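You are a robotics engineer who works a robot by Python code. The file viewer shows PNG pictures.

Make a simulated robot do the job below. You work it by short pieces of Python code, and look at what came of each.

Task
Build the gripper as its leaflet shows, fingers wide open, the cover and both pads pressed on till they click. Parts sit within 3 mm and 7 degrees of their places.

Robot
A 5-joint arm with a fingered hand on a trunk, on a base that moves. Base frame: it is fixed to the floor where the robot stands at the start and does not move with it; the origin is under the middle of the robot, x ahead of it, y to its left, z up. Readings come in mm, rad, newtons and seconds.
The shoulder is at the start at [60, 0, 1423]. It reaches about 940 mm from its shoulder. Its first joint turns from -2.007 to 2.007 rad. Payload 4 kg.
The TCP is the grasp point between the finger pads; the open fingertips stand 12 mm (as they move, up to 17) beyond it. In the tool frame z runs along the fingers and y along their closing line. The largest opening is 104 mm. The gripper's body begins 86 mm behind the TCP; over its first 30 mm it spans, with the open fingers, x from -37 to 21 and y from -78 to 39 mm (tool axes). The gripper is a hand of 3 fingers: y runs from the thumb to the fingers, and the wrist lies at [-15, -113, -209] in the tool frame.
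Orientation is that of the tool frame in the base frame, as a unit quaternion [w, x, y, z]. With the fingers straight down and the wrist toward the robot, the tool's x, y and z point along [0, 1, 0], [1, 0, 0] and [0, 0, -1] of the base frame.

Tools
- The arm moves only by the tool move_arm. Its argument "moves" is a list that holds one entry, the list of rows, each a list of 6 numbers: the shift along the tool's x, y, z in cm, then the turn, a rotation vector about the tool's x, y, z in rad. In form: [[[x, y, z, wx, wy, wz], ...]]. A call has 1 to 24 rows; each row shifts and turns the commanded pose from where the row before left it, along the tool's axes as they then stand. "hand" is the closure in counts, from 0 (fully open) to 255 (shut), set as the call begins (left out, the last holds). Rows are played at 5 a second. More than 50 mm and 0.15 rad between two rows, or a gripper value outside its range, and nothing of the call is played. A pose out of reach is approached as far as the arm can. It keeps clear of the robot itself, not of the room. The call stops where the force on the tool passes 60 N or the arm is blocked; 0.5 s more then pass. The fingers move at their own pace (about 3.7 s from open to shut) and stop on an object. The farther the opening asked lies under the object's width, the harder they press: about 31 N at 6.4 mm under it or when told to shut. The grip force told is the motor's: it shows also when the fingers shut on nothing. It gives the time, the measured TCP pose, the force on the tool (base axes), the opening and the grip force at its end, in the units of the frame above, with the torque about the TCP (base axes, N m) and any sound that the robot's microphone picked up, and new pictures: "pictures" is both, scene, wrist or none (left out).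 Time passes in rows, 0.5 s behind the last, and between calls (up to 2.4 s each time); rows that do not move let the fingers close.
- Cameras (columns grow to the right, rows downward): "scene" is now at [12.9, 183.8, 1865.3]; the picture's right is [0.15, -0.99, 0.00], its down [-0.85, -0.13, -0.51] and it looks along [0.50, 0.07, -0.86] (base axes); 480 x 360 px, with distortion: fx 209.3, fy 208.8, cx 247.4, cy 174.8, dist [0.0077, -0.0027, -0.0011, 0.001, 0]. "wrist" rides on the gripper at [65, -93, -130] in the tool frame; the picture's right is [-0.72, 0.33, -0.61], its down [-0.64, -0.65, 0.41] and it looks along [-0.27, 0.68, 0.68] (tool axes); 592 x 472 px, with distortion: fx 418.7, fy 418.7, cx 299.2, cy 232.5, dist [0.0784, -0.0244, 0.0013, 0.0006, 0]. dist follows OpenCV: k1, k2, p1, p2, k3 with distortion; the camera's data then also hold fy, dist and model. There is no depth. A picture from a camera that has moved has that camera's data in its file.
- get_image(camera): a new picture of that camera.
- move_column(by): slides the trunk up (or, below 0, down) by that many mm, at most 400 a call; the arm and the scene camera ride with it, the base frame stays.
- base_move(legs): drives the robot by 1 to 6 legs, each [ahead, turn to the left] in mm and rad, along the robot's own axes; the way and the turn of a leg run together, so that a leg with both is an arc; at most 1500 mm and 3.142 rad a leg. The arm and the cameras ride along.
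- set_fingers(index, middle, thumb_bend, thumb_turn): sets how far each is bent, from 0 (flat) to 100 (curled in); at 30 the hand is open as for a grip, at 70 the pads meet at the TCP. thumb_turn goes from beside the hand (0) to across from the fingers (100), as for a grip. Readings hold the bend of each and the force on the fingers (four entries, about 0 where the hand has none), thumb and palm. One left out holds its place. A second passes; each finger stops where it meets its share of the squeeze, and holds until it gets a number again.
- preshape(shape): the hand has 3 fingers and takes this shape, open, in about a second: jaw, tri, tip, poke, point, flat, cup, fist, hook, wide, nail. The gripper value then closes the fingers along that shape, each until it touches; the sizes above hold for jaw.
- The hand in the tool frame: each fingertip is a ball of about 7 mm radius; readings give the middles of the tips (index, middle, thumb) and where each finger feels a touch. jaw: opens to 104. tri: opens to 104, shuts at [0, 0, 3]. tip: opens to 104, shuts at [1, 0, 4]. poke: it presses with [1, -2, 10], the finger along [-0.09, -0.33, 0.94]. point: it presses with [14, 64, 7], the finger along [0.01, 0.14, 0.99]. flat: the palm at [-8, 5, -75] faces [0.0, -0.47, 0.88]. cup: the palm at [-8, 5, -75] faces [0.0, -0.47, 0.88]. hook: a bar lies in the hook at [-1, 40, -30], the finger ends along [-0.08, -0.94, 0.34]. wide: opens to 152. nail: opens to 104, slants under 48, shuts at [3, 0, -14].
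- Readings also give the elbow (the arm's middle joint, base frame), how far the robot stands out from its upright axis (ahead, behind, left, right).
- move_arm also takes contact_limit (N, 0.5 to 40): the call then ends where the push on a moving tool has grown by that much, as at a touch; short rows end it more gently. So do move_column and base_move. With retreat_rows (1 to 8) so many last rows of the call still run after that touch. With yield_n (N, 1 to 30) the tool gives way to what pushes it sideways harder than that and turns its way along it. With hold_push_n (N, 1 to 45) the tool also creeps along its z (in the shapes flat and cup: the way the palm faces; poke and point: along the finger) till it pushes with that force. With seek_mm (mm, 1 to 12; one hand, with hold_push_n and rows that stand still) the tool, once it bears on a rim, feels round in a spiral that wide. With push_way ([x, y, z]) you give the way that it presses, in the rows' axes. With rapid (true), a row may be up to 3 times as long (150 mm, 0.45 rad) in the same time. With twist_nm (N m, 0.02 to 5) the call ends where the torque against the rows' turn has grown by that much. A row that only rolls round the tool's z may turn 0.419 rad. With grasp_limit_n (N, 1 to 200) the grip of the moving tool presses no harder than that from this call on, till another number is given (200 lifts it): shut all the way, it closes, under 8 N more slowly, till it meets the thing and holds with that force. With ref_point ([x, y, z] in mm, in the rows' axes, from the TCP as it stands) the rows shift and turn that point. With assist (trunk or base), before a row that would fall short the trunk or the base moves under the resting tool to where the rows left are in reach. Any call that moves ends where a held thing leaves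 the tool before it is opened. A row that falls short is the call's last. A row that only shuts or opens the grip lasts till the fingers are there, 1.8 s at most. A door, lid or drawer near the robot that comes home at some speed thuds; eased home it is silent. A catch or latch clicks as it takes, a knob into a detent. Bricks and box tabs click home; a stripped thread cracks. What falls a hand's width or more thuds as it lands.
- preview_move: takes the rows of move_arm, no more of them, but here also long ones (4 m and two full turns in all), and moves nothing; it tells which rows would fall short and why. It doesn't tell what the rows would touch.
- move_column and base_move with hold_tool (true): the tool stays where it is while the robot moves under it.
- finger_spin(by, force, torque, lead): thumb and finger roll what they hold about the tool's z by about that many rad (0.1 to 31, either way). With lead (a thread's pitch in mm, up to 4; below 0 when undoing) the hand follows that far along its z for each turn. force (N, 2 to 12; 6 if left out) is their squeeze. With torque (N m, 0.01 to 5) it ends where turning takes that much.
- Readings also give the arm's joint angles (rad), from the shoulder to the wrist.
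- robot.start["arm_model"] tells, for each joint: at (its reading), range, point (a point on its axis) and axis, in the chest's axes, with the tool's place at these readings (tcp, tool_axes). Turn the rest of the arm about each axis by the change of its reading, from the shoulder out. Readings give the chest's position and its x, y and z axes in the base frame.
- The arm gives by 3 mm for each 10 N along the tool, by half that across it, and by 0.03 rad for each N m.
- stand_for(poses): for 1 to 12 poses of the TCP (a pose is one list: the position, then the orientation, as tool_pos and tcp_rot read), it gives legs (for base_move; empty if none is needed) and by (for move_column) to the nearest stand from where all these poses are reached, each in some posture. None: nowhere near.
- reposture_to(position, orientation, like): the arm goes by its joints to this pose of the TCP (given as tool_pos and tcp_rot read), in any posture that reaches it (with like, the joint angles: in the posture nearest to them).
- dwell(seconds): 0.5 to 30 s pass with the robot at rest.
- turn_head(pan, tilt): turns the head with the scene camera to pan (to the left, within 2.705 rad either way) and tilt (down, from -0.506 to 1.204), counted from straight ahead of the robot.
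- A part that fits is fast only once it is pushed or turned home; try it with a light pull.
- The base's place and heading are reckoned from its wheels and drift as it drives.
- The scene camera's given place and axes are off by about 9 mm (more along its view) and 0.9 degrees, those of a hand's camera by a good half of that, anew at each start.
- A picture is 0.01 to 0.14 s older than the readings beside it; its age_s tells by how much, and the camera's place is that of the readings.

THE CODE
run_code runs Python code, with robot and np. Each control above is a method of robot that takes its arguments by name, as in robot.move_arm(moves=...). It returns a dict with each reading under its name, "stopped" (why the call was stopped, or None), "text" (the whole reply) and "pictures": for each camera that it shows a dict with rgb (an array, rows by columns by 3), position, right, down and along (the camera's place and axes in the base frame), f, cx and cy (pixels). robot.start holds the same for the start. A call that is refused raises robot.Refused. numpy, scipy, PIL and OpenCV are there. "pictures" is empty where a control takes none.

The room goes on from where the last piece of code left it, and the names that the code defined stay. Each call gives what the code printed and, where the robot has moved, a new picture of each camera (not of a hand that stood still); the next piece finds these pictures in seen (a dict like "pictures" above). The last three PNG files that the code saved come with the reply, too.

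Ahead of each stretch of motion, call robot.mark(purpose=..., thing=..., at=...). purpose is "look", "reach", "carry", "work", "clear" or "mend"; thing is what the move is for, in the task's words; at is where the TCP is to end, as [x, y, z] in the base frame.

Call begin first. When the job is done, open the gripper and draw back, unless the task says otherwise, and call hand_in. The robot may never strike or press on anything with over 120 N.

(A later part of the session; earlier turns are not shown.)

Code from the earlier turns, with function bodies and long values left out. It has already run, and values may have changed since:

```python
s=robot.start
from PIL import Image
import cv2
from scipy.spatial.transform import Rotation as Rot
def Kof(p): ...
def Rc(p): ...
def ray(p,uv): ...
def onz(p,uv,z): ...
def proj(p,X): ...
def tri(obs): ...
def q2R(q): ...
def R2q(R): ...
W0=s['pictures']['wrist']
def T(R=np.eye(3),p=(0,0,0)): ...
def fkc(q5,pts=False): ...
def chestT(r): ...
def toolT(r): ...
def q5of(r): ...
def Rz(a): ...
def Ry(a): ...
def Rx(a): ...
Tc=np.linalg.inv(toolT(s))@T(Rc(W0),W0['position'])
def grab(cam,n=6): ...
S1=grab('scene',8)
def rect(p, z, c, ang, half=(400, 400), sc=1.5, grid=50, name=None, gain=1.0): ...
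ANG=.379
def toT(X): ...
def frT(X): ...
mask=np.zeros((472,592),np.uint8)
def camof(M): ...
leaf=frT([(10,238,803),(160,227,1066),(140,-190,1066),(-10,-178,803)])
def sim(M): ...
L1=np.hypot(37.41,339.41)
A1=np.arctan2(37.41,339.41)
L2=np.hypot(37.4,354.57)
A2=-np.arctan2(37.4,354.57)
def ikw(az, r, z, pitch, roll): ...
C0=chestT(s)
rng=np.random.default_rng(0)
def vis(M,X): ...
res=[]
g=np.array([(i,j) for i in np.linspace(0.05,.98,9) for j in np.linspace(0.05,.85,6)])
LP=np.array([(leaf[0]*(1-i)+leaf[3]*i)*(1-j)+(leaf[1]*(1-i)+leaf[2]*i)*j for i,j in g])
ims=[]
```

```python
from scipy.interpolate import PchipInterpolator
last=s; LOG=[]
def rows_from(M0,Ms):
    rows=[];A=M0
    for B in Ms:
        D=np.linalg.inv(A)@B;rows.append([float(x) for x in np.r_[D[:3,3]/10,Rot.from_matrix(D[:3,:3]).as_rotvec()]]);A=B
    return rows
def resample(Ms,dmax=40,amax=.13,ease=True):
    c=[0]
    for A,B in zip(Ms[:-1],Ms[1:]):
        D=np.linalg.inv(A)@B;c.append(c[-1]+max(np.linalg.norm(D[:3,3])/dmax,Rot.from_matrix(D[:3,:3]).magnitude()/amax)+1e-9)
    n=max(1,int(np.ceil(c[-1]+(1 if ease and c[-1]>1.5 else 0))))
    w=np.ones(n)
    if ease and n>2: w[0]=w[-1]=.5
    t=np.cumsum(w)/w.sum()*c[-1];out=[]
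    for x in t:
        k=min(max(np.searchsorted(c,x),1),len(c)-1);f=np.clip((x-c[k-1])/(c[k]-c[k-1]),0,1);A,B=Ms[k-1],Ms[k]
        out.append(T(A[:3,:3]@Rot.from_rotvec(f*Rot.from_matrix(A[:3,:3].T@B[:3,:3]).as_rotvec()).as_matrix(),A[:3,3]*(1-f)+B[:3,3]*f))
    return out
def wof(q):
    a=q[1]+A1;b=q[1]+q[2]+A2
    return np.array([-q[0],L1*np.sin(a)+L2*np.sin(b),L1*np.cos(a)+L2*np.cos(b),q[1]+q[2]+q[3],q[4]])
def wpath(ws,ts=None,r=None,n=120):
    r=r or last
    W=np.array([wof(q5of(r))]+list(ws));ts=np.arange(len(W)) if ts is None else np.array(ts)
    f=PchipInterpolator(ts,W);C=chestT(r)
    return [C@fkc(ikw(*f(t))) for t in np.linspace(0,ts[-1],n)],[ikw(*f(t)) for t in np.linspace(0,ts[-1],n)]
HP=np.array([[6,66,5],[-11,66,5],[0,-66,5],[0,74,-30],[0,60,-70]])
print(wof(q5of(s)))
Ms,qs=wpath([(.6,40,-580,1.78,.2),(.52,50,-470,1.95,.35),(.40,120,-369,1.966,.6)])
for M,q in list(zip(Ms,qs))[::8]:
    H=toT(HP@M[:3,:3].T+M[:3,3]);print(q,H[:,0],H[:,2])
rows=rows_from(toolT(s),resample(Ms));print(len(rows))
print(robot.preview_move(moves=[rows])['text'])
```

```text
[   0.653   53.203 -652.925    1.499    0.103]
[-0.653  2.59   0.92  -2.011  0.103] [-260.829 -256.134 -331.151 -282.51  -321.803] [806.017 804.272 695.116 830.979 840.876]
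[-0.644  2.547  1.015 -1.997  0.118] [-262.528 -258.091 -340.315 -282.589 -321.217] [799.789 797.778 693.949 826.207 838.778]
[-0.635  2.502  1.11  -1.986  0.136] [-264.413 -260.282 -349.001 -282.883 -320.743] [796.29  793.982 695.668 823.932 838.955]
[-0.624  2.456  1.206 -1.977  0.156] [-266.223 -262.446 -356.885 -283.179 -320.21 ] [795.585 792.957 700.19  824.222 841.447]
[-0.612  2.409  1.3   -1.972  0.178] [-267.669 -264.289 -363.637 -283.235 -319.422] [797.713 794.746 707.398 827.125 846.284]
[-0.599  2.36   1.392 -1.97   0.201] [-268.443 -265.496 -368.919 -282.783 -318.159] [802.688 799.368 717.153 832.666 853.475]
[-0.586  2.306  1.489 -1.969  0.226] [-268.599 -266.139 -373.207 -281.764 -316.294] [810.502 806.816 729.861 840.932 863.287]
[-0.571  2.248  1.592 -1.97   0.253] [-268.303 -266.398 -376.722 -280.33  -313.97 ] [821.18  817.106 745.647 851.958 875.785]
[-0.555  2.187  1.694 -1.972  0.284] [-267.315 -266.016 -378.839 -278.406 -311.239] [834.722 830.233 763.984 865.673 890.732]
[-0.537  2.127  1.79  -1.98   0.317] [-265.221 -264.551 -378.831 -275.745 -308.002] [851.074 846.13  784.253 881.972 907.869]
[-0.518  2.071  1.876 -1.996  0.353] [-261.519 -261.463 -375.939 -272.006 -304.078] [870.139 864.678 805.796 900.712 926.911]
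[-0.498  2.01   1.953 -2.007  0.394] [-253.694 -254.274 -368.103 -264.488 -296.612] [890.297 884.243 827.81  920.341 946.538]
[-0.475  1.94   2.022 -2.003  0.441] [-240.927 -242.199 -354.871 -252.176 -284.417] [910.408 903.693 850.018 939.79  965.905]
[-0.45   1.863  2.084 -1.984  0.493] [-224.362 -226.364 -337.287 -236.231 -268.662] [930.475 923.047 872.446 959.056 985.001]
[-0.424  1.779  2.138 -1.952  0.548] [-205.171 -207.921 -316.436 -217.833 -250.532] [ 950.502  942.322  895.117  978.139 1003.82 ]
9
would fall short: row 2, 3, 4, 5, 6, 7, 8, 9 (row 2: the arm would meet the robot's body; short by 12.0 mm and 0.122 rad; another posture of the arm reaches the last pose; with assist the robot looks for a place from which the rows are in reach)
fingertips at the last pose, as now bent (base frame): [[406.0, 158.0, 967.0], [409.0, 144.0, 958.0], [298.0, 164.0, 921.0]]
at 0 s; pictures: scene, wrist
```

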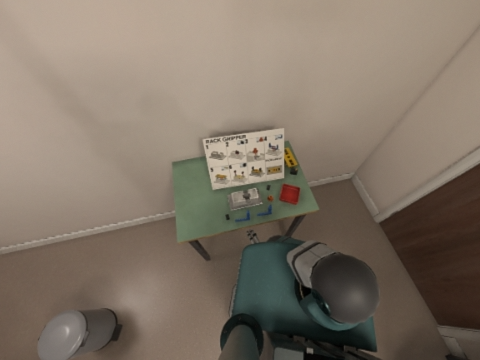

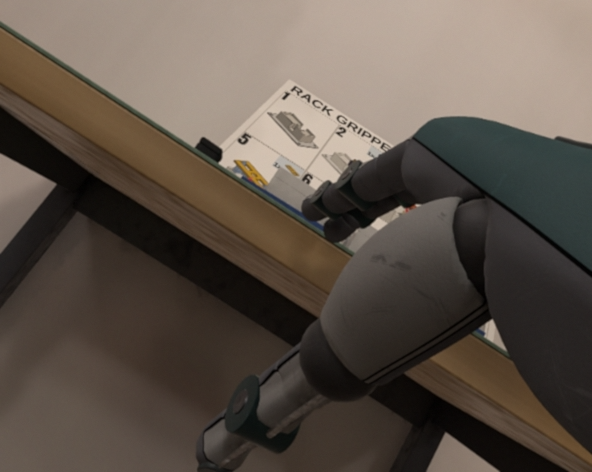

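```python
for ws in ([(.62,56,-600,1.7,.1),(.52,75,-470,1.95,.35),(.40,130,-369,1.966,.6)],
           [(.62,65,-600,1.75,.1),(.52,95,-470,1.95,.35),(.40,140,-369,1.966,.6)],
           [(.65,75,-600,1.85,.1),(.55,115,-470,2.05,.35),(.40,160,-369,1.966,.6)]):
    Ms,qs=wpath(ws)
    for M,q in list(zip(Ms,qs))[::15]:
        H=toT(HP@M[:3,:3].T+M[:3,3]);print(q,H[:,0],H[:,2])
    rows=rows_from(toolT(s),resample(Ms));print(len(rows))
    print(robot.preview_move(moves=[rows])['text'])
print(toT(onz(S1,(177.5,241.5),803)),toT(onz(S1,(319,208.7),803)))
M=toolT(s);F=np.array(s['fingertips'])@M[:3,:3].T+M[:3,3];print(proj(S1,F),proj(W0,F))
```

```text
[-0.653  2.59   0.92  -2.011  0.103] [-260.829 -256.134 -331.151 -282.51  -321.803] [806.017 804.272 695.116 830.979 840.876]
[-0.647  2.539  1.016 -1.985  0.101] [-257.918 -253.442 -335.626 -277.954 -316.559] [798.759 797.048 693.17  825.439 838.215]
[-0.632  2.455  1.169 -1.977  0.1  ] [-254.711 -250.606 -340.314 -272.903 -310.611] [799.915 798.222 700.771 828.313 844.174]
[-0.612  2.359  1.34  -1.965  0.108] [-252.081 -248.476 -346.314 -268.012 -304.418] [805.64  803.824 714.534 835.693 854.913]
[-0.576  2.215  1.58  -1.943  0.198] [-247.65  -245.3   -353.929 -260.205 -294.28 ] [824.361 821.154 746.082 855.526 878.911]
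[-0.532  2.067  1.806 -1.931  0.32 ] [-240.504 -239.958 -354.377 -250.976 -283.164] [856.946 851.96  790.7   887.857 913.889]
[-0.49   1.942  1.962 -1.947  0.417] [-225.578 -226.442 -339.836 -236.552 -268.724] [897.175 890.794 835.597 926.89  953.023]
[-0.445  1.811  2.083 -1.93   0.512] [-202.825 -205.036 -315.347 -214.901 -247.401] [935.247 927.556 878.066 963.506 989.354]
9
would fall short: row 2, 3, 4, 5, 6, 7, 8, 9 (row 2: the arm would meet the robot's body; short by 12.0 mm and 0.122 rad; another posture of the arm reaches the last pose; with assist the robot looks for a place from which the rows are in reach)
fingertips at the last pose, as now bent (base frame): [[415.0, 162.0, 967.0], [418.0, 148.0, 958.0], [307.0, 168.0, 921.0]]
[-0.653  2.59   0.92  -2.011  0.103] [-260.829 -256.134 -331.151 -282.51  -321.803] [806.017 804.272 695.116 830.979 840.876]
[-0.647  2.536  1.015 -1.95   0.101] [-255.418 -250.992 -336.214 -274.654 -312.863] [790.19  788.481 687.084 817.569 831.578]
[-0.632  2.447  1.165 -1.918  0.1  ] [-249.328 -245.3   -339.353 -266.204 -303.147] [786.773 785.087 691.842 816.129 833.82 ]
[-0.612  2.344  1.334 -1.896  0.108] [-243.381 -239.859 -341.719 -257.903 -293.379] [792.467 790.667 706.002 823.365 844.355]
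[-0.576  2.192  1.571 -1.886  0.198] [-234.26  -231.986 -342.358 -246.075 -279.588] [817.802 814.618 742.084 849.321 873.548]
[-0.532  2.035  1.793 -1.885  0.32 ] [-221.775 -221.237 -335.759 -232.196 -264.339] [856.492 851.51  790.435 887.425 913.514]
[-0.49   1.906  1.946 -1.895  0.417] [-205.28  -206.143 -319.534 -216.256 -248.43 ] [897.193 890.811 835.607 926.907 953.037]
[-0.445  1.781  2.067 -1.885  0.512] [-186.345 -188.556 -298.865 -198.422 -230.923] [935.257 927.566 878.071 963.515 989.362]
9
would fall short: row 2, 3, 4, 5, 6, 7, 8, 9 (row 2: the arm would meet the robot's body; short by 6.0 mm and 0.122 rad; another posture of the arm reaches the last pose; with assist the robot looks for a place from which the rows are in reach)
fingertips at the last pose, as now bent (base frame): [[424.0, 166.0, 967.0], [427.0, 152.0, 958.0], [316.0, 172.0, 920.0]]
[-0.653  2.59   0.92  -2.011  0.103] [-260.829 -256.134 -331.151 -282.51  -321.803] [806.017 804.272 695.116 830.979 840.876]
[-0.653  2.531  1.012 -1.892  0.101] [-252.456 -248.021 -338.123 -270.234 -307.634] [775.892 774.188 677.14  804.378 820.412]
[-0.651  2.438  1.16  -1.817  0.1  ] [-246.832 -242.627 -344.118 -260.907 -296.005] [762.512 760.851 675.949 793.473 814.453]
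[-0.646  2.329  1.326 -1.769  0.108] [-241.506 -237.592 -347.29  -252.41  -285.238] [764.088 762.338 688.417 796.585 821.271]
[-0.613  2.169  1.56  -1.745  0.198] [-230.839 -228.286 -345.941 -238.76  -269.181] [788.995 785.938 725.248 821.868 849.683]
[-0.564  2.005  1.777 -1.736  0.32 ] [-214.974 -214.419 -335.315 -221.694 -250.73 ] [829.47  824.715 775.175 861.55  890.906]
[-0.515  1.872  1.925 -1.75   0.417] [-194.439 -195.458 -314.32  -202.26  -231.743] [873.6   867.478 822.211 904.352 933.335]
[-0.459  1.746  2.043 -1.766  0.512] [-171.294 -173.74  -287.563 -181.388 -212.172] [919.537 912.05  868.987 948.539 976.305]
11
would fall short: row 2, 3, 4, 5, 6, 7, 8, 9, 10, 11 (row 2: the arm would meet the robot's body; short by 12.0 mm and 0.105 rad; another posture of the arm reaches the last pose; with assist the robot looks for a place from which the rows are in reach)
fingertips at the last pose, as now bent (base frame): [[442.0, 173.0, 967.0], [446.0, 160.0, 958.0], [335.0, 180.0, 921.0]]
[-236.219  447.625  803.   ] [-236.873 -303.39   803.   ]
[[250.192 230.719]
 [252.961 229.25 ]
 [255.22  246.56 ]] [[321.572 220.961]
 [344.194 241.99 ]
 [226.486 472.424]]
at 0 s; pictures: scene, wrist
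```

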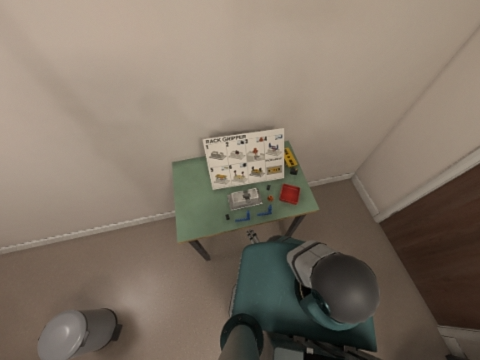

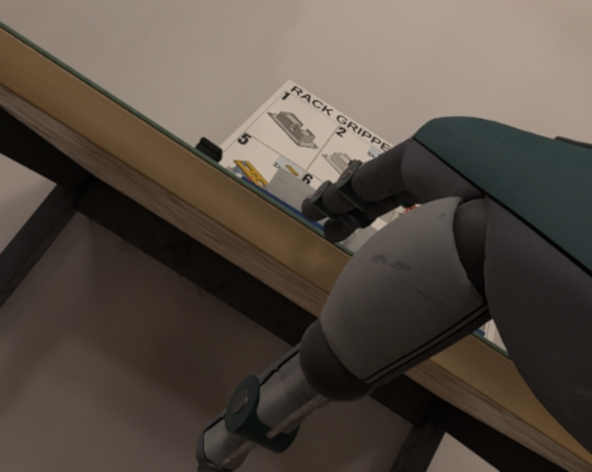

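```python
def jpath(qs_,r=None,n=60):
    r=r or last;Q=np.array([q5of(r)]+list(qs_));C=chestT(r)
    f=PchipInterpolator(np.arange(len(Q)),Q)
    return [C@fkc(f(t)) for t in np.linspace(0,len(Q)-1,n)]
q0=q5of(s)
for d in ([0,-.3,0,0,0],[0,0,.3,0,0],[0,0,0,.4,0],[0.3,0,0,0,0],[-0.5,0,0,0,0],[0,0,0,0,.5],[0,-.2,.4,0,0],[0,-.2,.4,.1,0]):
    Ms=jpath([q0+d]);R_=resample(Ms,20,.05,False)
    rows=rows_from(Ms[0],R_)
    print(d,len(rows),robot.preview_move(moves=[rows])['text'].split('\n')[0])
```

```text
[0, -0.3, 0, 0, 0] 11 would fall short: row 2, 3, 4, 5, 6, 7, 8, 9, 10, 11 (row 2: the arm would meet the robot's body; short by 19.0 mm and 0.017 rad; no clear posture reaches the last pose from here; with assist the robot looks for a place from which the rows are in reach)
[0, 0, 0.3, 0, 0] 7 every row is in reach
[0, 0, 0, 0.4, 0] 9 every row is in reach
[0.3, 0, 0, 0, 0] 7 would fall short: row 4, 5, 6, 7 (row 4: the arm would meet the robot's body; short by 11.0 mm and 0.035 rad; no clear posture reaches the last pose from here; with assist the robot looks for a place from which the rows are in reach)
[-0.5, 0, 0, 0, 0] 11 every row is in reach
[0, 0, 0, 0, 0.5] 11 every row is in reach
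[0, -0.2, 0.4, 0, 0] 5 would fall short: row 2, 3, 4, 5 (row 2: the arm would meet the robot's body; short by 3.0 mm and 0.035 rad; no clear posture reaches the last pose from here; with assist the robot looks for a place from which the rows are in reach)
[0, -0.2, 0.4, 0.1, 0] 7 would fall short: row 2, 3, 4, 5, 6, 7 (row 2: the arm would meet the robot's body; short by 4.0 mm and 0.035 rad; no clear posture reaches the last pose from here; with assist the robot looks for a place from which the rows are in reach)
at 0 s; pictures: scene, wrist
```

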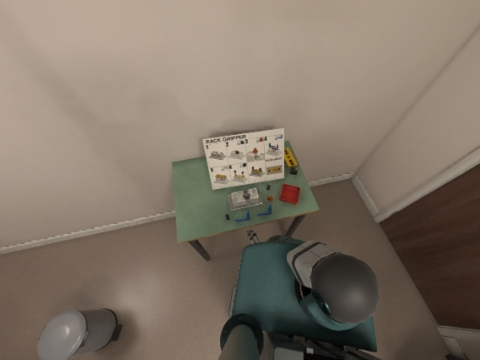

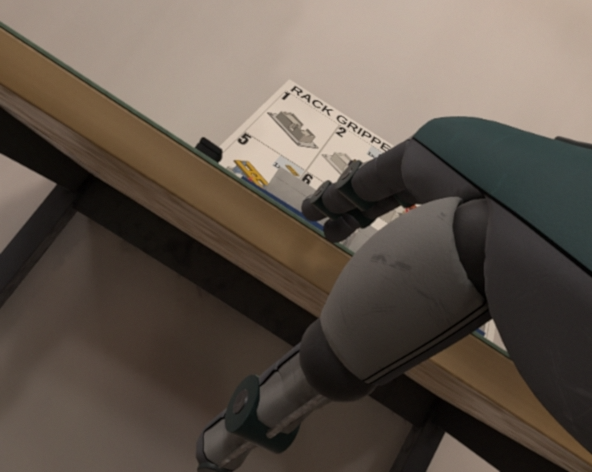

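```python
for z in (1250,1290,1320): print(z,[onz(S1,uv,z) for uv in [(244,247),(290,238),(376,350),(233,315)]])
import re
def prevq(qs_,r=None,n=20):
    r=r or last;Q=[q5of(r)]+list(qs_);C=chestT(r)
    L=np.r_[0,np.cumsum([abs(b-a).max()+1e-6 for a,b in zip(Q[:-1],Q[1:])])]
    ts=np.unique(np.r_[np.linspace(0,L[-1],n),L])
    QQ=np.array([np.interp(ts,L,np.array(Q)[:,j]) for j in range(5)]).T
    Ms=[C@fkc(q) for q in QQ]
    t=robot.preview_move(moves=[rows_from(Ms[0],Ms[1:])])['text'].split('\n')[0]
    m=re.search(r'\(row (\d+): ([^;]*)',t)
    return 'ok' if not m else (QQ[int(m.group(1))],m.group(2))
for q1 in (-.55,-.65,-.8,-1.0,-1.2,-1.4,-1.57,-1.8):
    a=q0.copy();a[0]=q1;a[3]+=.05;b=a+[0,-.9,1.2,0.1,0]
    print(q1,prevq([a,b]))
```

```text
1250 [array([ 134.116,  211.353, 1250.   ]), array([ 178.441,   83.554, 1250.   ]), array([ -45.913, -120.175, 1250.   ]), array([ -28.369,  213.458, 1250.   ])]
1290 [array([ 126.236,  209.562, 1290.   ]), array([ 167.679,   90.071, 1290.   ]), array([ -42.089, -100.414, 1290.   ]), array([ -25.686,  211.53 , 1290.   ])]
1320 [array([ 120.326,  208.218, 1320.   ]), array([ 159.608,   94.959, 1320.   ]), array([ -39.222,  -85.593, 1320.   ]), array([ -23.674,  210.084, 1320.   ])]
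-0.55 (array([-0.55 ,  2.564,  0.954, -1.958,  0.103]), "the arm would meet the robot's body")
-0.65 (array([-0.65 ,  2.529,  1.002, -1.954,  0.103]), "the arm would meet the robot's body")
-0.8 (array([-0.8  ,  2.488,  1.057, -1.95 ,  0.103]), "the arm would meet the robot's body")
-1.0 (array([-1.   ,  2.362,  1.224, -1.936,  0.103]), "the arm would meet the robot's body")
-1.2 (array([-1.2  ,  2.242,  1.384, -1.922,  0.103]), "the arm would meet the robot's body")
-1.4 (array([-1.4  ,  2.228,  1.403, -1.921,  0.103]), "the arm would meet the robot's body")
-1.57 (array([-1.57 ,  2.275,  1.34 , -1.926,  0.103]), "the arm would meet the robot's body")
-1.8 (array([-1.641,  2.59 ,  0.92 , -1.968,  0.103]), "the arm would meet the robot's body")
at 0 s; pictures: scene, wrist
```

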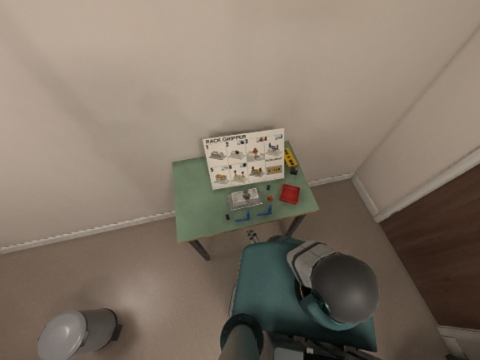

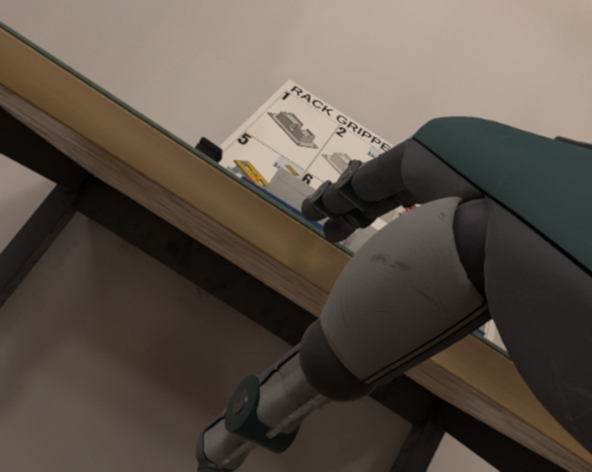

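```python
img=cv2.resize(S1['rgb'][200:360,200:400],None,fx=6,fy=6,interpolation=cv2.INTER_CUBIC);img=(255*(img/255.)**.6).astype(np.uint8)
M,P=fkc(q0,True);P=np.array(P+[M[:3,3]])+s['chest position']
u=((proj(S1,P)-[200,200]+.5)*6).astype(np.int32);cv2.polylines(img,[u],False,(255,0,0),1)
for x in u: cv2.circle(img,tuple(int(i) for i in x),4,(255,255,0),1)
Image.fromarray(img).save('a.png')
for q1 in (-1.5,-1.3,-1.1,-.3,0,.3,.6,.9,1.1,1.3,1.5,1.7):
    a0=q0+[0,.1,0,.05,0];a=a0.copy();a[0]=q1;b=a+[0,-1,1.0,0.1,0]
    print(q1,prevq([a0,a,b]))
```

```text
-1.5 (array([-0.653,  2.69 ,  0.92 , -1.961,  0.103]), "the arm would meet the robot's body")
-1.3 (array([-0.653,  2.682,  0.92 , -1.965,  0.103]), "the arm would meet the robot's body")
-1.1 (array([-0.653,  2.671,  0.92 , -1.97 ,  0.103]), "the arm would meet the robot's body")
-0.3 (array([-0.653,  2.666,  0.92 , -1.973,  0.103]), "the arm would meet the robot's body")
0 (array([-0.653,  2.682,  0.92 , -1.965,  0.103]), "the arm would meet the robot's body")
0.3 (array([-0.653,  2.69 ,  0.92 , -1.961,  0.103]), "the arm would meet the robot's body")
0.6 (array([-0.653,  2.69 ,  0.92 , -1.961,  0.103]), "the arm would meet the robot's body")
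0.9 (array([-0.653,  2.69 ,  0.92 , -1.961,  0.103]), "the arm would meet the robot's body")
1.1 (array([-0.653,  2.69 ,  0.92 , -1.961,  0.103]), "the arm would meet the robot's body")
1.3 (array([-0.653,  2.69 ,  0.92 , -1.961,  0.103]), "the arm would meet the robot's body")
1.5 (array([-0.653,  2.69 ,  0.92 , -1.961,  0.103]), "the arm would meet the robot's body")
1.7 (array([-0.653,  2.69 ,  0.92 , -1.961,  0.103]), "the arm would meet the robot's body")
at 0 s; pictures: scene, wrist, a.png
```

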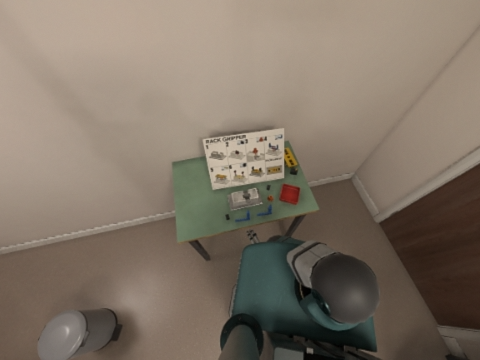

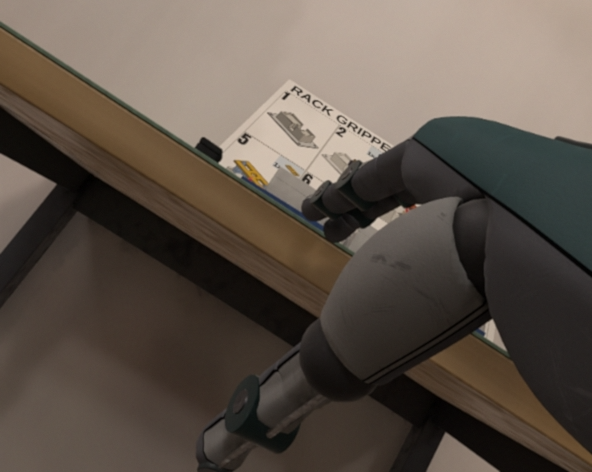

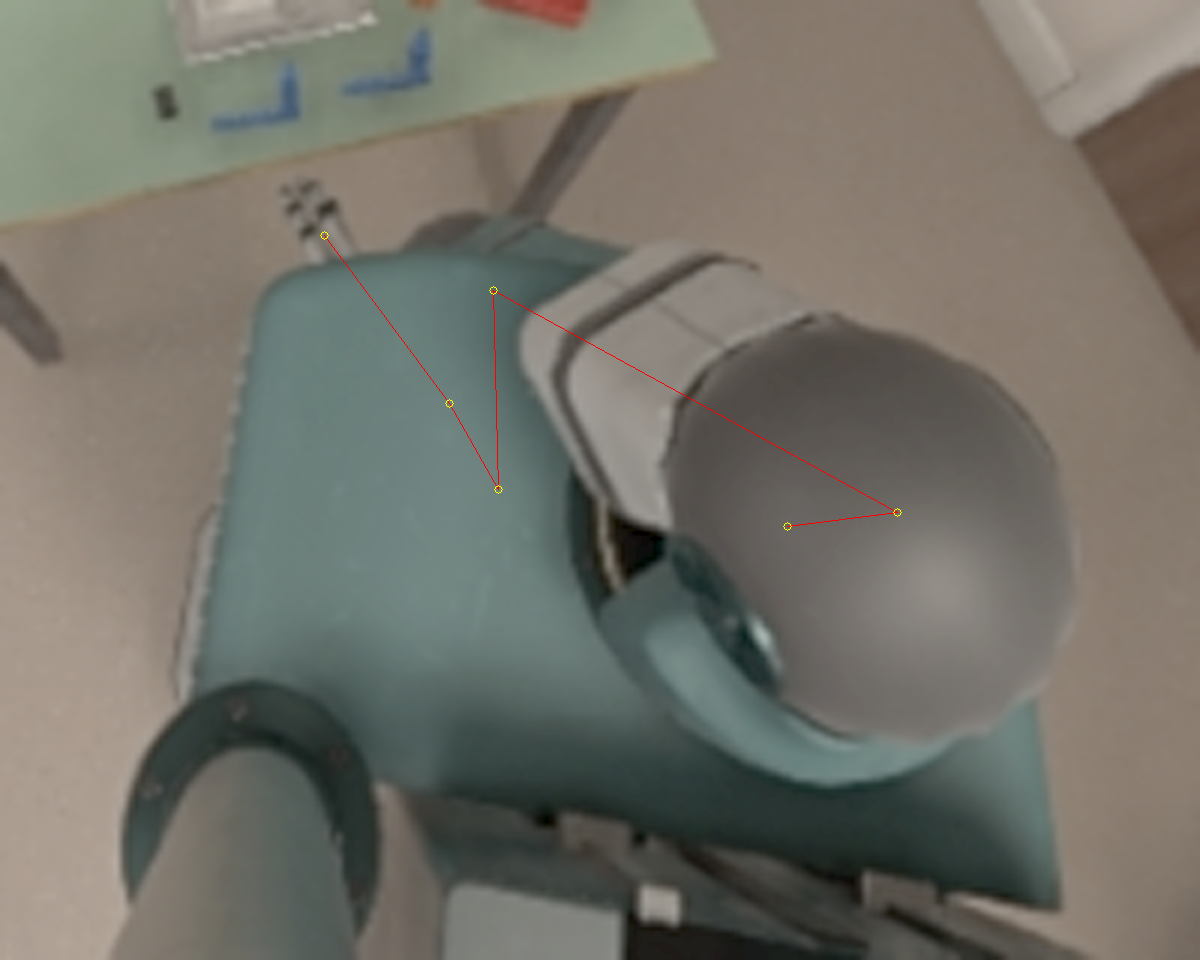

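```python
def prevfine(qs_,r=None):
    # coarse through all but last leg, fine on the last
    r=r or last;Q=[q5of(r)]+list(qs_);C=chestT(r);QQ=[Q[0]]
    for a,b in zip(Q[:-2],Q[1:-1]):
        n=max(1,int(np.ceil(abs(b-a).max()/.15)));QQ+=list(np.linspace(a,b,n+1)[1:])
    n=25-len(QQ);QQ+=list(np.linspace(Q[-2],Q[-1],n+1)[1:])
    Ms=[C@fkc(q) for q in QQ]
    t=robot.preview_move(moves=[rows_from(Ms[0],Ms[1:])])['text'].split('\n')[0]
    m=re.search(r'\(row (\d+): (.*)',t)
    return 'ok' if not m else (QQ[int(m.group(1))],m.group(2)[:130])
for q3,q4 in ((.3,-1.5),(.6,-1.5),(.92,-1.2),(1.2,-1.9),(1.4,-1.9)):
    a=q0.copy();a[2]=q3;a[3]=q4
    print(q3,q4,'q2-',prevfine([a,a+[0,-.3,0,0,0]]))
    print(q3,q4,'q2+',prevfine([a,a+[0,.11,0,0,0]]))
    print(q3,q4,'q1+',prevfine([a,a+[.6,0,0,0,0]]))
```

```text
0.3 -1.5 q2- (array([-0.653,  2.543,  0.3  , -1.5  ,  0.103]), "the arm would meet the robot's body; short by 8.0 mm and 0.017 rad; the last pose is in reach with the trunk moved by -100.0 mm; w")
0.3 -1.5 q2+ (array([-0.653,  2.607,  0.3  , -1.5  ,  0.103]), "the arm would meet the robot's body; short by 4.0 mm and 0.0 rad; the last pose is in reach with the trunk moved by -150.0 mm; wit")
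0.3 -1.5 q1+ (array([-0.495,  2.59 ,  0.3  , -1.5  ,  0.103]), "the arm would meet the robot's body; short by 4.0 mm and 0.0 rad; the last pose is in reach with the trunk moved by -100.0 mm; wit")
0.6 -1.5 q2- (array([-0.653,  2.545,  0.6  , -1.5  ,  0.103]), "the arm would meet the robot's body; short by 11.0 mm and 0.017 rad; the last pose is in reach with the trunk moved by -50.0 mm; w")
0.6 -1.5 q2+ (array([-0.653,  2.612,  0.6  , -1.5  ,  0.103]), "the arm would meet the robot's body; short by 4.0 mm and 0.0 rad; no clear posture reaches the last pose from here; with assist th")
0.6 -1.5 q1+ (array([-0.473,  2.59 ,  0.6  , -1.5  ,  0.103]), "the arm would meet the robot's body; short by 11.0 mm and 0.017 rad; the last pose is in reach with the trunk moved by -100.0 mm; ")
0.92 -1.2 q2- (array([-0.653,  2.54 ,  0.92 , -1.2  ,  0.103]), "the arm would meet the robot's body; short by 15.0 mm and 0.017 rad; the last pose is in reach with the trunk moved by -100.0 mm; ")
0.92 -1.2 q2+ (array([-0.653,  2.614,  0.92 , -1.2  ,  0.103]), "the arm would meet the robot's body; short by 5.0 mm and 0.0 rad; the last pose is in reach with the trunk moved by -300.0 mm; wit")
0.92 -1.2 q1+ (array([-0.486,  2.59 ,  0.92 , -1.2  ,  0.103]), "the arm would meet the robot's body; short by 3.0 mm and 0.017 rad; the last pose is in reach with the trunk moved by -150.0 mm; w")
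1.2 -1.9 q2- (array([-0.653,  2.549,  1.2  , -1.9  ,  0.103]), "the arm would meet the robot's body; short by 8.0 mm and 0.017 rad; no clear posture reaches the last pose from here; with assist ")
1.2 -1.9 q2+ (array([-0.653,  2.615,  1.2  , -1.9  ,  0.103]), "the arm would meet the robot's body; short by 4.0 mm and 0.0 rad; no clear posture reaches the last pose from here; with assist th")
1.2 -1.9 q1+ (array([-0.489,  2.59 ,  1.2  , -1.9  ,  0.103]), "the arm would meet the robot's body; short by 5.0 mm and 0.035 rad; no clear posture reaches the last pose from here; with assist ")
1.4 -1.9 q2- (array([-0.653,  2.59 ,  1.4  , -1.9  ,  0.103]), "the arm would meet the robot's body; short by 32.0 mm and 0.087 rad; no clear posture reaches the last pose from here; with assist")
1.4 -1.9 q2+ (array([-0.653,  2.59 ,  1.4  , -1.9  ,  0.103]), "the arm would meet the robot's body; short by 32.0 mm and 0.087 rad; no clear posture reaches the last pose from here; with assist")
1.4 -1.9 q1+ (array([-0.653,  2.59 ,  1.4  , -1.9  ,  0.103]), "the arm would meet the robot's body; short by 32.0 mm and 0.087 rad; no clear posture reaches the last pose from here; with assist")
at 0 s; pictures: scene, wrist
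```

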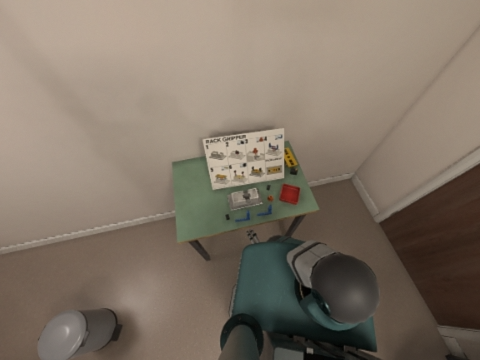

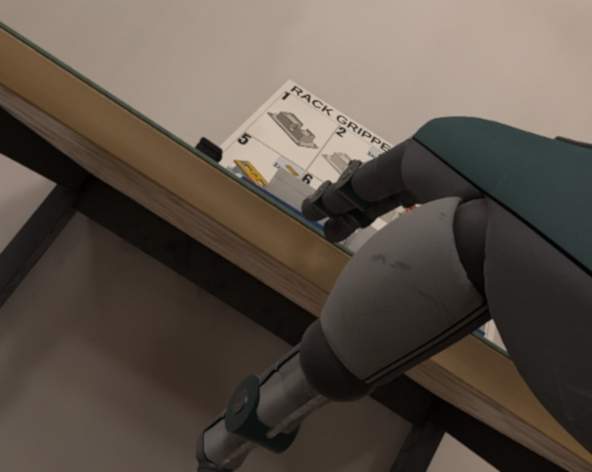

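```python
base=q0.copy();base[2]=.7;base[3]=-1.7
spine=[(-.8,2.56),(-1.0,2.5),(-1.2,2.45),(-1.4,2.42),(-1.55,2.42),(-1.7,2.42),(-1.85,2.42)]
path=[base]
for q1,q2 in spine:
    a=base.copy();a[:2]=q1,q2;path=path+[a]
    f=lambda x:'ok' if x=='ok' else (x[0][:2],x[1][:70])
    print(q1,f(prevfine(path+[a+[0,-.4,0,0,0]])),f(prevfine(path+[a+[0,2.7-q2,0,0,0]])))
M=C0@fkc(ikw(.4,250,-330,2.3,0.));print(robot.stand_for(poses=[list(M[:3,3])+R2q(M[:3,:3])])['text'])
```

```text
-0.8 (array([-0.8,  2.5]), "the arm would meet the robot's body; short by 12.0 mm and 0.017 rad; t") (array([-0.8  ,  2.616]), "the arm would meet the robot's body; short by 6.0 mm and 0.0 rad; no c")
-1.0 (array([-1.   ,  2.411]), "the arm would meet the robot's body; short by 14.0 mm and 0.017 rad; t") (array([-1.   ,  2.622]), "the arm would meet the robot's body; short by 11.0 mm and 0.017 rad; t")
-1.2 (array([-1.2  ,  2.275]), "the arm would meet the robot's body; short by 4.0 mm and 0.0 rad; the ") (array([-1.2  ,  2.622]), "the arm would meet the robot's body; short by 11.0 mm and 0.017 rad; t")
-1.4 (array([-1.4  ,  2.277]), "the arm would meet the robot's body; short by 25.0 mm and 0.035 rad; t") (array([-1.4 ,  2.62]), "the arm would meet the robot's body; short by 8.0 mm and 0.017 rad; th")
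-1.55 (array([-1.55 ,  2.287]), "the arm would meet the robot's body; short by 24.0 mm and 0.035 rad; t") (array([-1.55,  2.63]), "the arm would meet the robot's body; short by 15.0 mm and 0.017 rad; t")
-1.7 (array([-1.7  ,  2.275]), "the arm would meet the robot's body; short by 30.0 mm and 0.035 rad; t") (array([-1.7  ,  2.624]), "the arm would meet the robot's body; short by 11.0 mm and 0.017 rad; n")
-1.85 (array([-1.85 ,  2.287]), "the arm would meet the robot's body; short by 7.0 mm and 0.017 rad; th") (array([-1.85 ,  2.607]), "the arm would meet the robot's body; short by 11.0 mm and 0.017 rad; n")
legs: []
by: 0.0
at 0 s; pictures: scene, wrist
```

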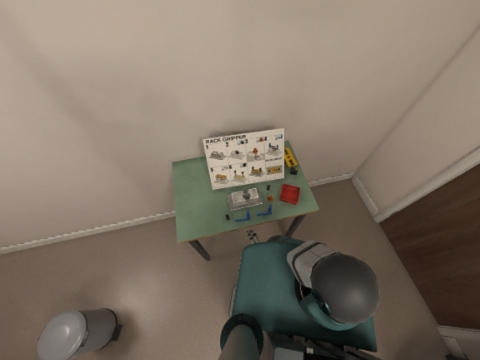

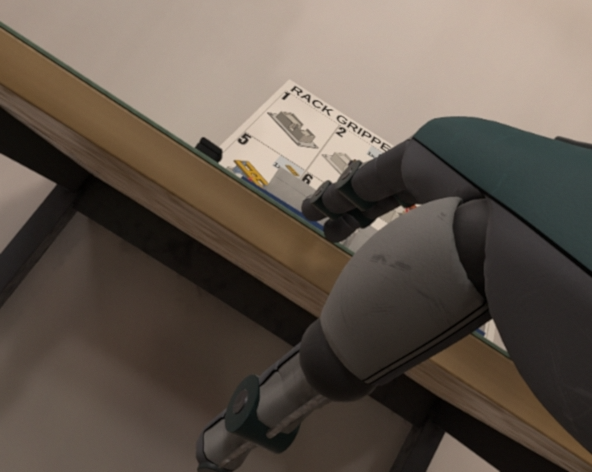

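```python
rect(S1,0,frT([-600,0,0]),ANG,(1200,1500),.45,grid=200,name='a.png',gain=1.3);
```

```text
at 0 s; pictures: a.png
```

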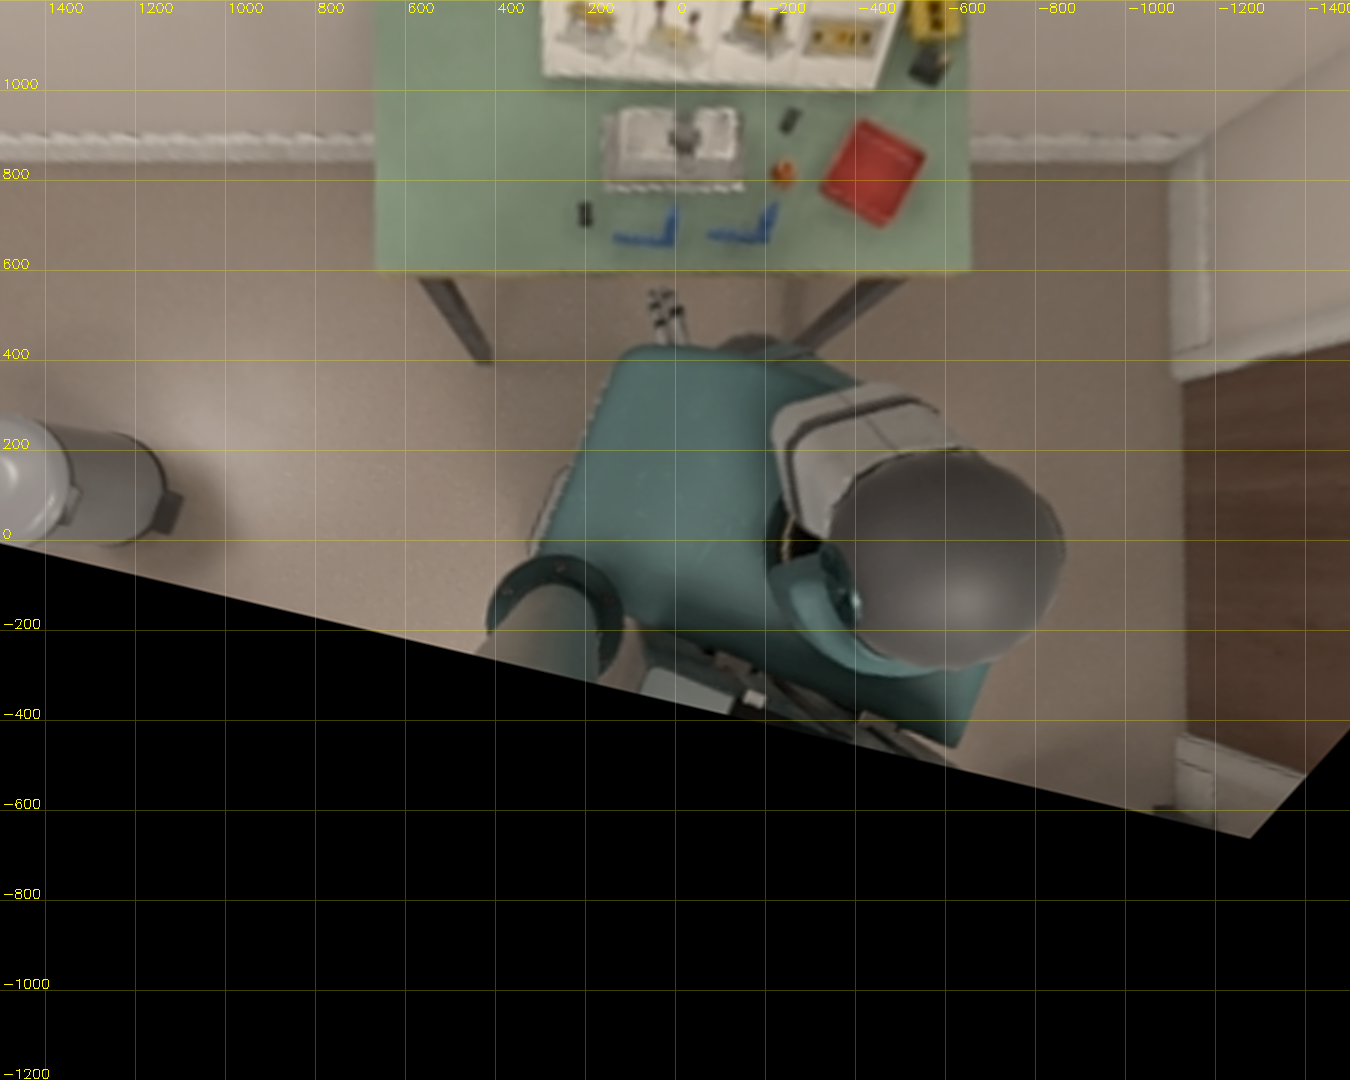

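```python
robot.mark(purpose='look',thing='floor behind the robot',at=list(s['tool_pos']))
r=robot.turn_head(pan=2.6,tilt=0.95);last=r
SB=r['pictures']['scene']
rect(SB,0,frT([-1000,0,0]),ANG,(1200,1500),.45,grid=200,name='a.png',gain=1.3);
```

```text
at 3 s; pictures: scene, wrist, a.png
```

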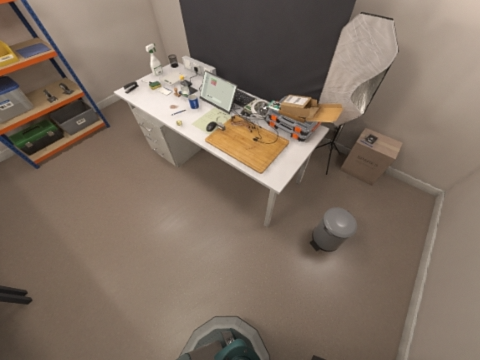

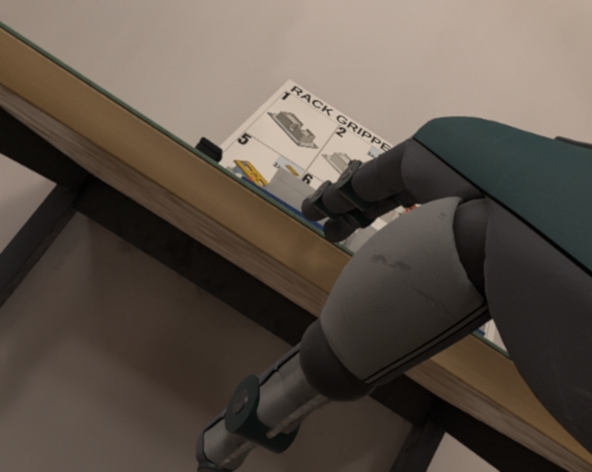

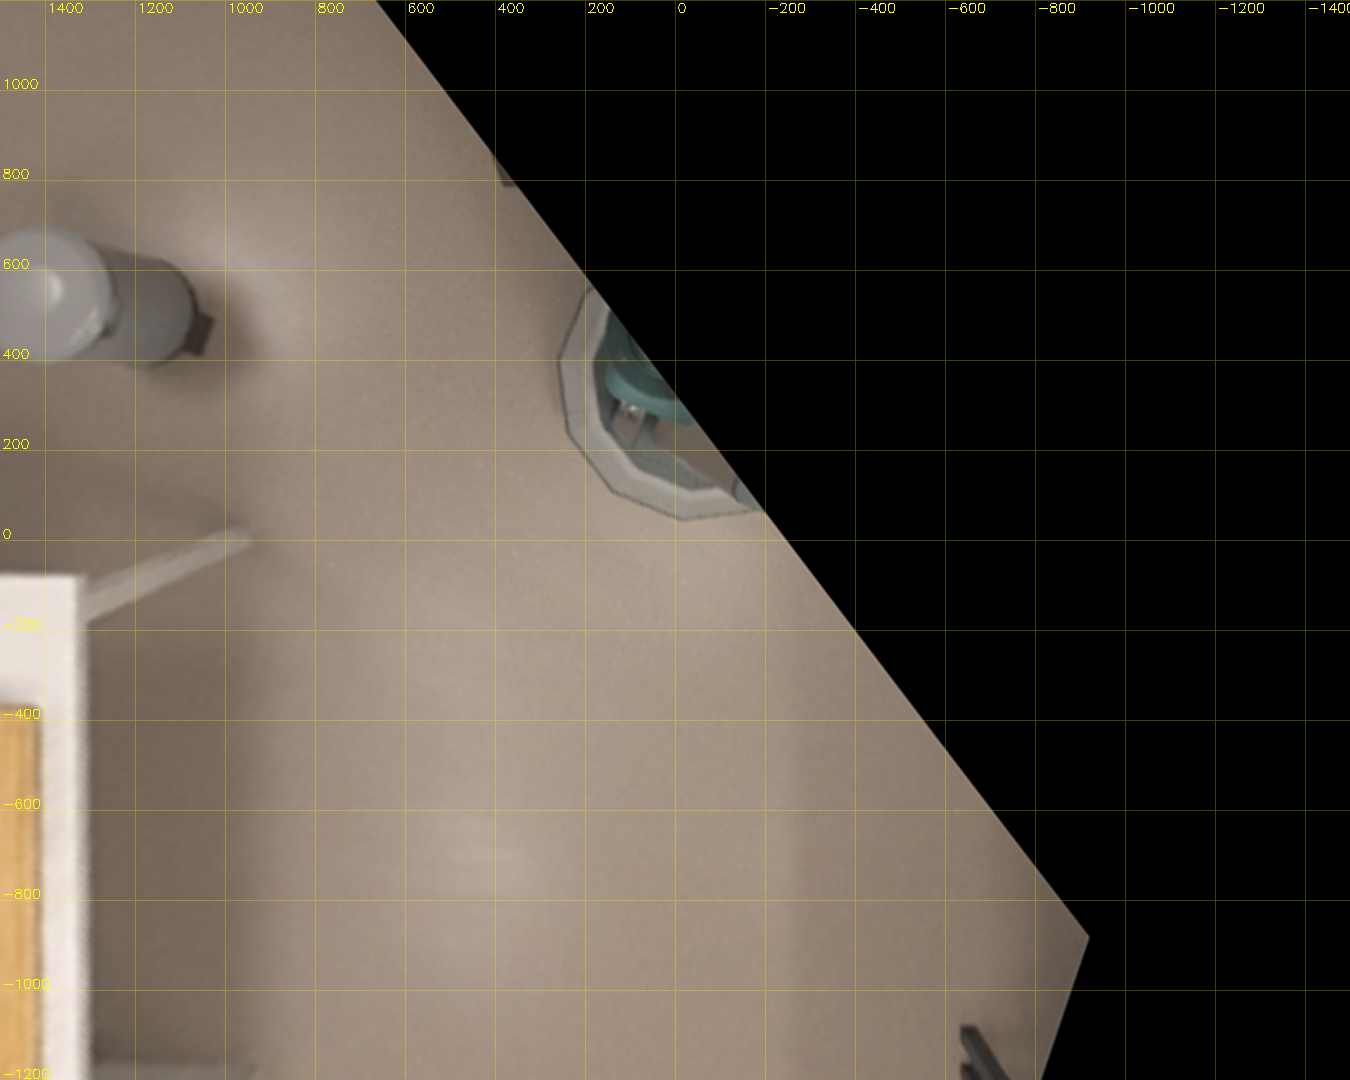

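```python
def show(r,keys=('stopped','tool_pos','ft_force','grip_width','grasp_force','joint angles','robot x, y, heading')):
    print({k:r.get(k) for k in keys},'T',toT(r['tool_pos']))
robot.mark(purpose='look',thing='leaflet',at=[-105,225,753])
robot.turn_head(pan=-0.15,tilt=0.95)
r=robot.base_move(legs=[[-300,0.376]]);last=r;print(r['text'])
S2=grab('scene',4)
M=chestT(last)@fkc(ikw(0.0,300,-350,1.966,.6));print(toT(M[:3,3]))
Image.fromarray(sim(M)).save('a.png')
robot.mark(purpose='look',thing='leaflet',at=[float(x) for x in M[:3,3]])
try:
    r=robot.reposture_to(position=[float(x) for x in M[:3,3]],orientation=[float(x) for x in R2q(M[:3,:3])]);last=r;print(r['text'])
except robot.Refused as e: print('refused',e)
```

```text
t: 7.6
tool_pos: [-95.8, 222.9, 752.0]
tcp_rot: [0.086, 0.262, 0.838, 0.471]
ft_force: [0.0, 0.4, -0.3]
wrist_torque: [0.02, 0.0, 0.0]
grip_width: 103.7
grasp_force: 0.0
shape: jaw
bend: [30.0, 30.0, 30.0, 97.0]
finger forces: [0.0, 0.0, 0.0, 0.1, 0.0, 0.1]
fingertips: [[4.9, 58.5, 3.1], [-11.6, 58.4, 3.2], [-0.4, -58.1, 1.9]]
joint angles: [-0.653, 2.59, 0.0, 0.918, 0.0, -2.009, 0.103]
elbow: [-155.5, 90.2, 1113.4]
trunk travel left (down, up): [-936.0, 54.0]
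robot x, y, heading: [-289.5, -56.5, 0.36]
stands out: [330.0, 286.0, 326.0, 326.0]
chest position: [-288.4, -53.9, 1422.2]
chest axes: [[0.9357, 0.3528, -0.0007], [-0.3528, 0.9357, -0.0001], [0.0006, 0.0004, 1.0]]
head pan, tilt: [-0.148, 0.949]
[-348.448   78.362  962.248]
refused it found no way there; nothing moved
at 8 s; pictures: scene, wrist, a.png
```

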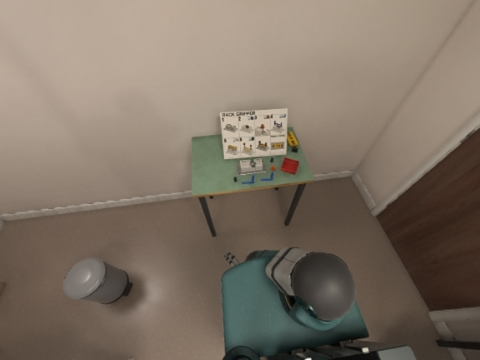

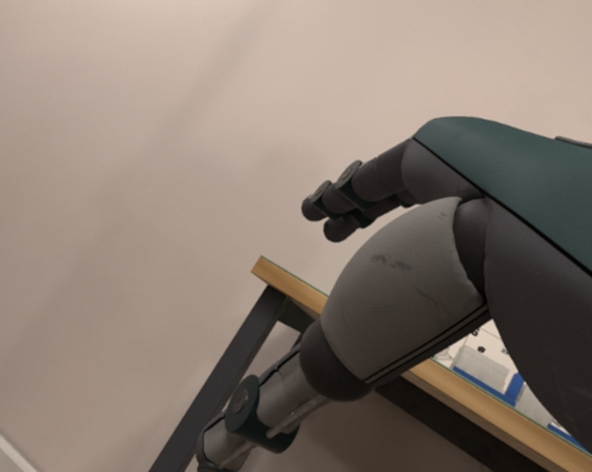

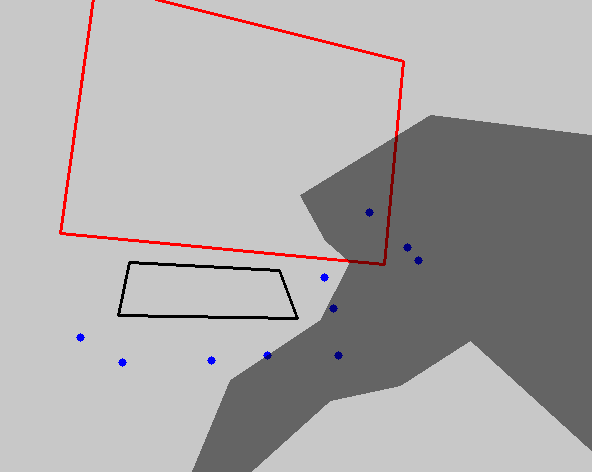

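```python
import time
def free(q):
    C=chestT(last);Ms=[C@fkc(q5of(last)),C@fkc(q)]
    t=robot.preview_move(moves=[rows_from(Ms[0],Ms[1:])])['text'].split('\n')[0]
    return ('o' if 'every row' in t else '+' if 'another posture' in t else '#'),t
t0=time.time()
Q1=np.arange(-1.95,.31,.15)
print('     ',' '.join('%5.2f'%x for x in Q1))
for q2 in np.arange(1.8,2.66,.05):
    print('%5.2f'%q2,' '.join('%5s'%free(np.array([q1,q2,.8,-1.5,.1]))[0] for q1 in Q1))
    if time.time()-t0>200: break
print(time.time()-t0)
```

```text
-1.95 -1.80 -1.65 -1.50 -1.35 -1.20 -1.05 -0.90 -0.75 -0.60 -0.45 -0.30 -0.15 -0.00  0.15  0.30
 1.80     #     +     +     +     +     +     +     +     +     +     +     +     +     +     +     +
 1.85     #     +     +     +     +     +     +     +     +     +     +     +     +     +     +     +
 1.90     #     #     #     #     #     #     #     +     +     +     +     +     +     +     +     +
 1.95     #     #     #     #     #     #     #     +     +     +     +     +     +     +     +     +
 2.00     #     #     #     #     #     #     #     #     +     +     +     +     +     +     +     +
 2.05     #     #     #     #     #     #     #     #     #     +     +     +     +     +     +     +
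 2.10     #     +     +     +     +     #     #     #     #     +     +     +     +     +     +     +
 2.15     #     #     #     #     #     #     #     #     #     #     +     +     +     +     +     +
 2.20     #     #     #     #     #     #     #     #     #     #     #     #     +     +     +     #
 2.25     #     #     #     #     #     #     #     #     #     #     #     #     #     #     #     #
 2.30     +     +     #     #     #     +     #     #     #     #     #     #     #     #     #     #
 2.35     +     +     +     +     +     +     #     #     #     #     #     #     #     #     #     #
 2.40     +     +     +     +     +     +     #     #     #     #     #     #     #     #     #     #
 2.45     +     +     +     +     +     +     +     #     #     #     #     #     #     #     #     #
 2.50     +     +     +     +     +     +     +     o     #     #     #     #     #     #     #     #
 2.55     #     #     +     +     +     +     +     o     o     #     #     #     #     #     #     #
 2.60     #     #     #     +     o     o     o     o     o     o     #     #     #     #     #     #
 2.65     #     #     #     #     #     #     #     #     #     #     #     #     #     #     #     #
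86.56992936134338
at 8 s; pictures: scene, wrist
```

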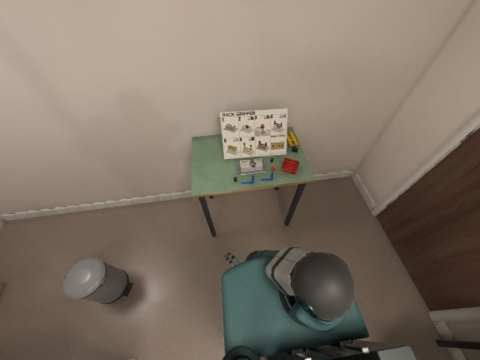

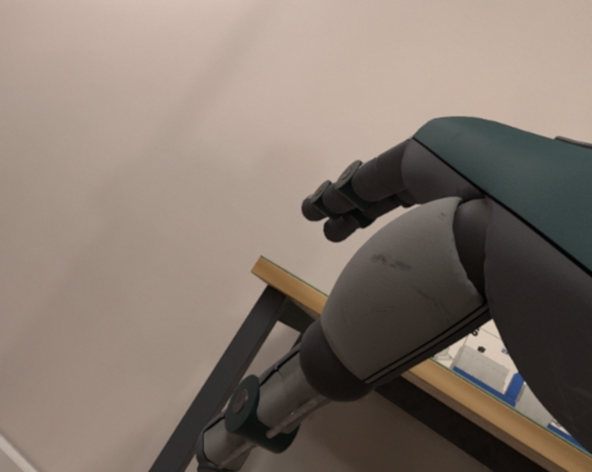

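```python
for q in ([-.653,2.29,.3,-1.5,.1],[-.653,2.29,.6,-1.5,.1],[-.653,2.4,.9,-1.2,.1],[-1.4,2.2,.9,-1.2,.1],[-1.4,2.2,1.3,-1.2,.1],[0,2.5,1.2,-1.2,.1],[0,2.4,1.5,-1.2,.1],[-1.0,2.3,1.3,-1.2,.1]):
    q=np.array(q);t=free(q)[1];w=wof(q)
    print(q,t[t.find('rad;'):][:90]);print('    ',[(d,round(float(ikw(w[0],w[1],w[2]-d,w[3],w[4])[1]),2)) for d in (-50,-100,-150,-200,-250,-300,-400)])
```

```text
[-0.653  2.29   0.3   -1.5    0.1  ] rad; the last pose is in reach with the trunk moved by -100.0 mm; with assist the robot lo
     [(-50, 1.95), (-100, 1.76), (-150, 1.59), (-200, 1.44), (-250, 1.3), (-300, 1.16), (-400, 0.89)]
[-0.653  2.29   0.6   -1.5    0.1  ] rad; the last pose is in reach with the trunk moved by -50.0 mm; with assist the robot loo
     [(-50, 2.04), (-100, 1.86), (-150, 1.7), (-200, 1.55), (-250, 1.4), (-300, 1.25), (-400, 0.95)]
[-0.653  2.4    0.9   -1.2    0.1  ] rad; the last pose is in reach with the trunk moved by -100.0 mm; with assist the robot lo
     [(-50, 2.21), (-100, 2.05), (-150, 1.91), (-200, 1.77), (-250, 1.64), (-300, 1.5), (-400, 1.18)]
[-1.4  2.2  0.9 -1.2  0.1] rad; the last pose is in reach with the trunk moved by -100.0 mm; with assist the robot lo
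     [(-50, 2.0), (-100, 1.84), (-150, 1.69), (-200, 1.54), (-250, 1.4), (-300, 1.25), (-400, 0.93)]
[-1.4  2.2  1.3 -1.2  0.1] rad; the last pose is in reach with the trunk moved by 50.0 mm; with assist the robot look
     [(-50, 2.05), (-100, 1.91), (-150, 1.78), (-200, 1.65), (-250, 1.51), (-300, 1.36), (-400, 1.0)]
[ 0.   2.5  1.2 -1.2  0.1] rad; the last pose is in reach with the trunk moved by -150.0 mm; with assist the robot lo
     [(-50, 2.36), (-100, 2.24), (-150, 2.13), (-200, 2.03), (-250, 1.93), (-300, 1.83), (-400, 1.63)]
[ 0.   2.4  1.5 -1.2  0.1] rad; the last pose is in reach with the trunk moved by -100.0 mm; with assist the robot lo
     [(-50, -4.0), (-100, -4.1), (-150, -4.19), (-200, -4.28), (-250, -4.36), (-300, -4.44), (-400, -4.59)]
[-1.   2.3  1.3 -1.2  0.1] rad; the last pose is in reach with the trunk moved by 50.0 mm; with assist the robot look
     [(-50, 2.16), (-100, 2.03), (-150, 1.9), (-200, 1.78), (-250, 1.66), (-300, 1.52), (-400, 1.2)]
at 8 s; pictures: scene, wrist
```

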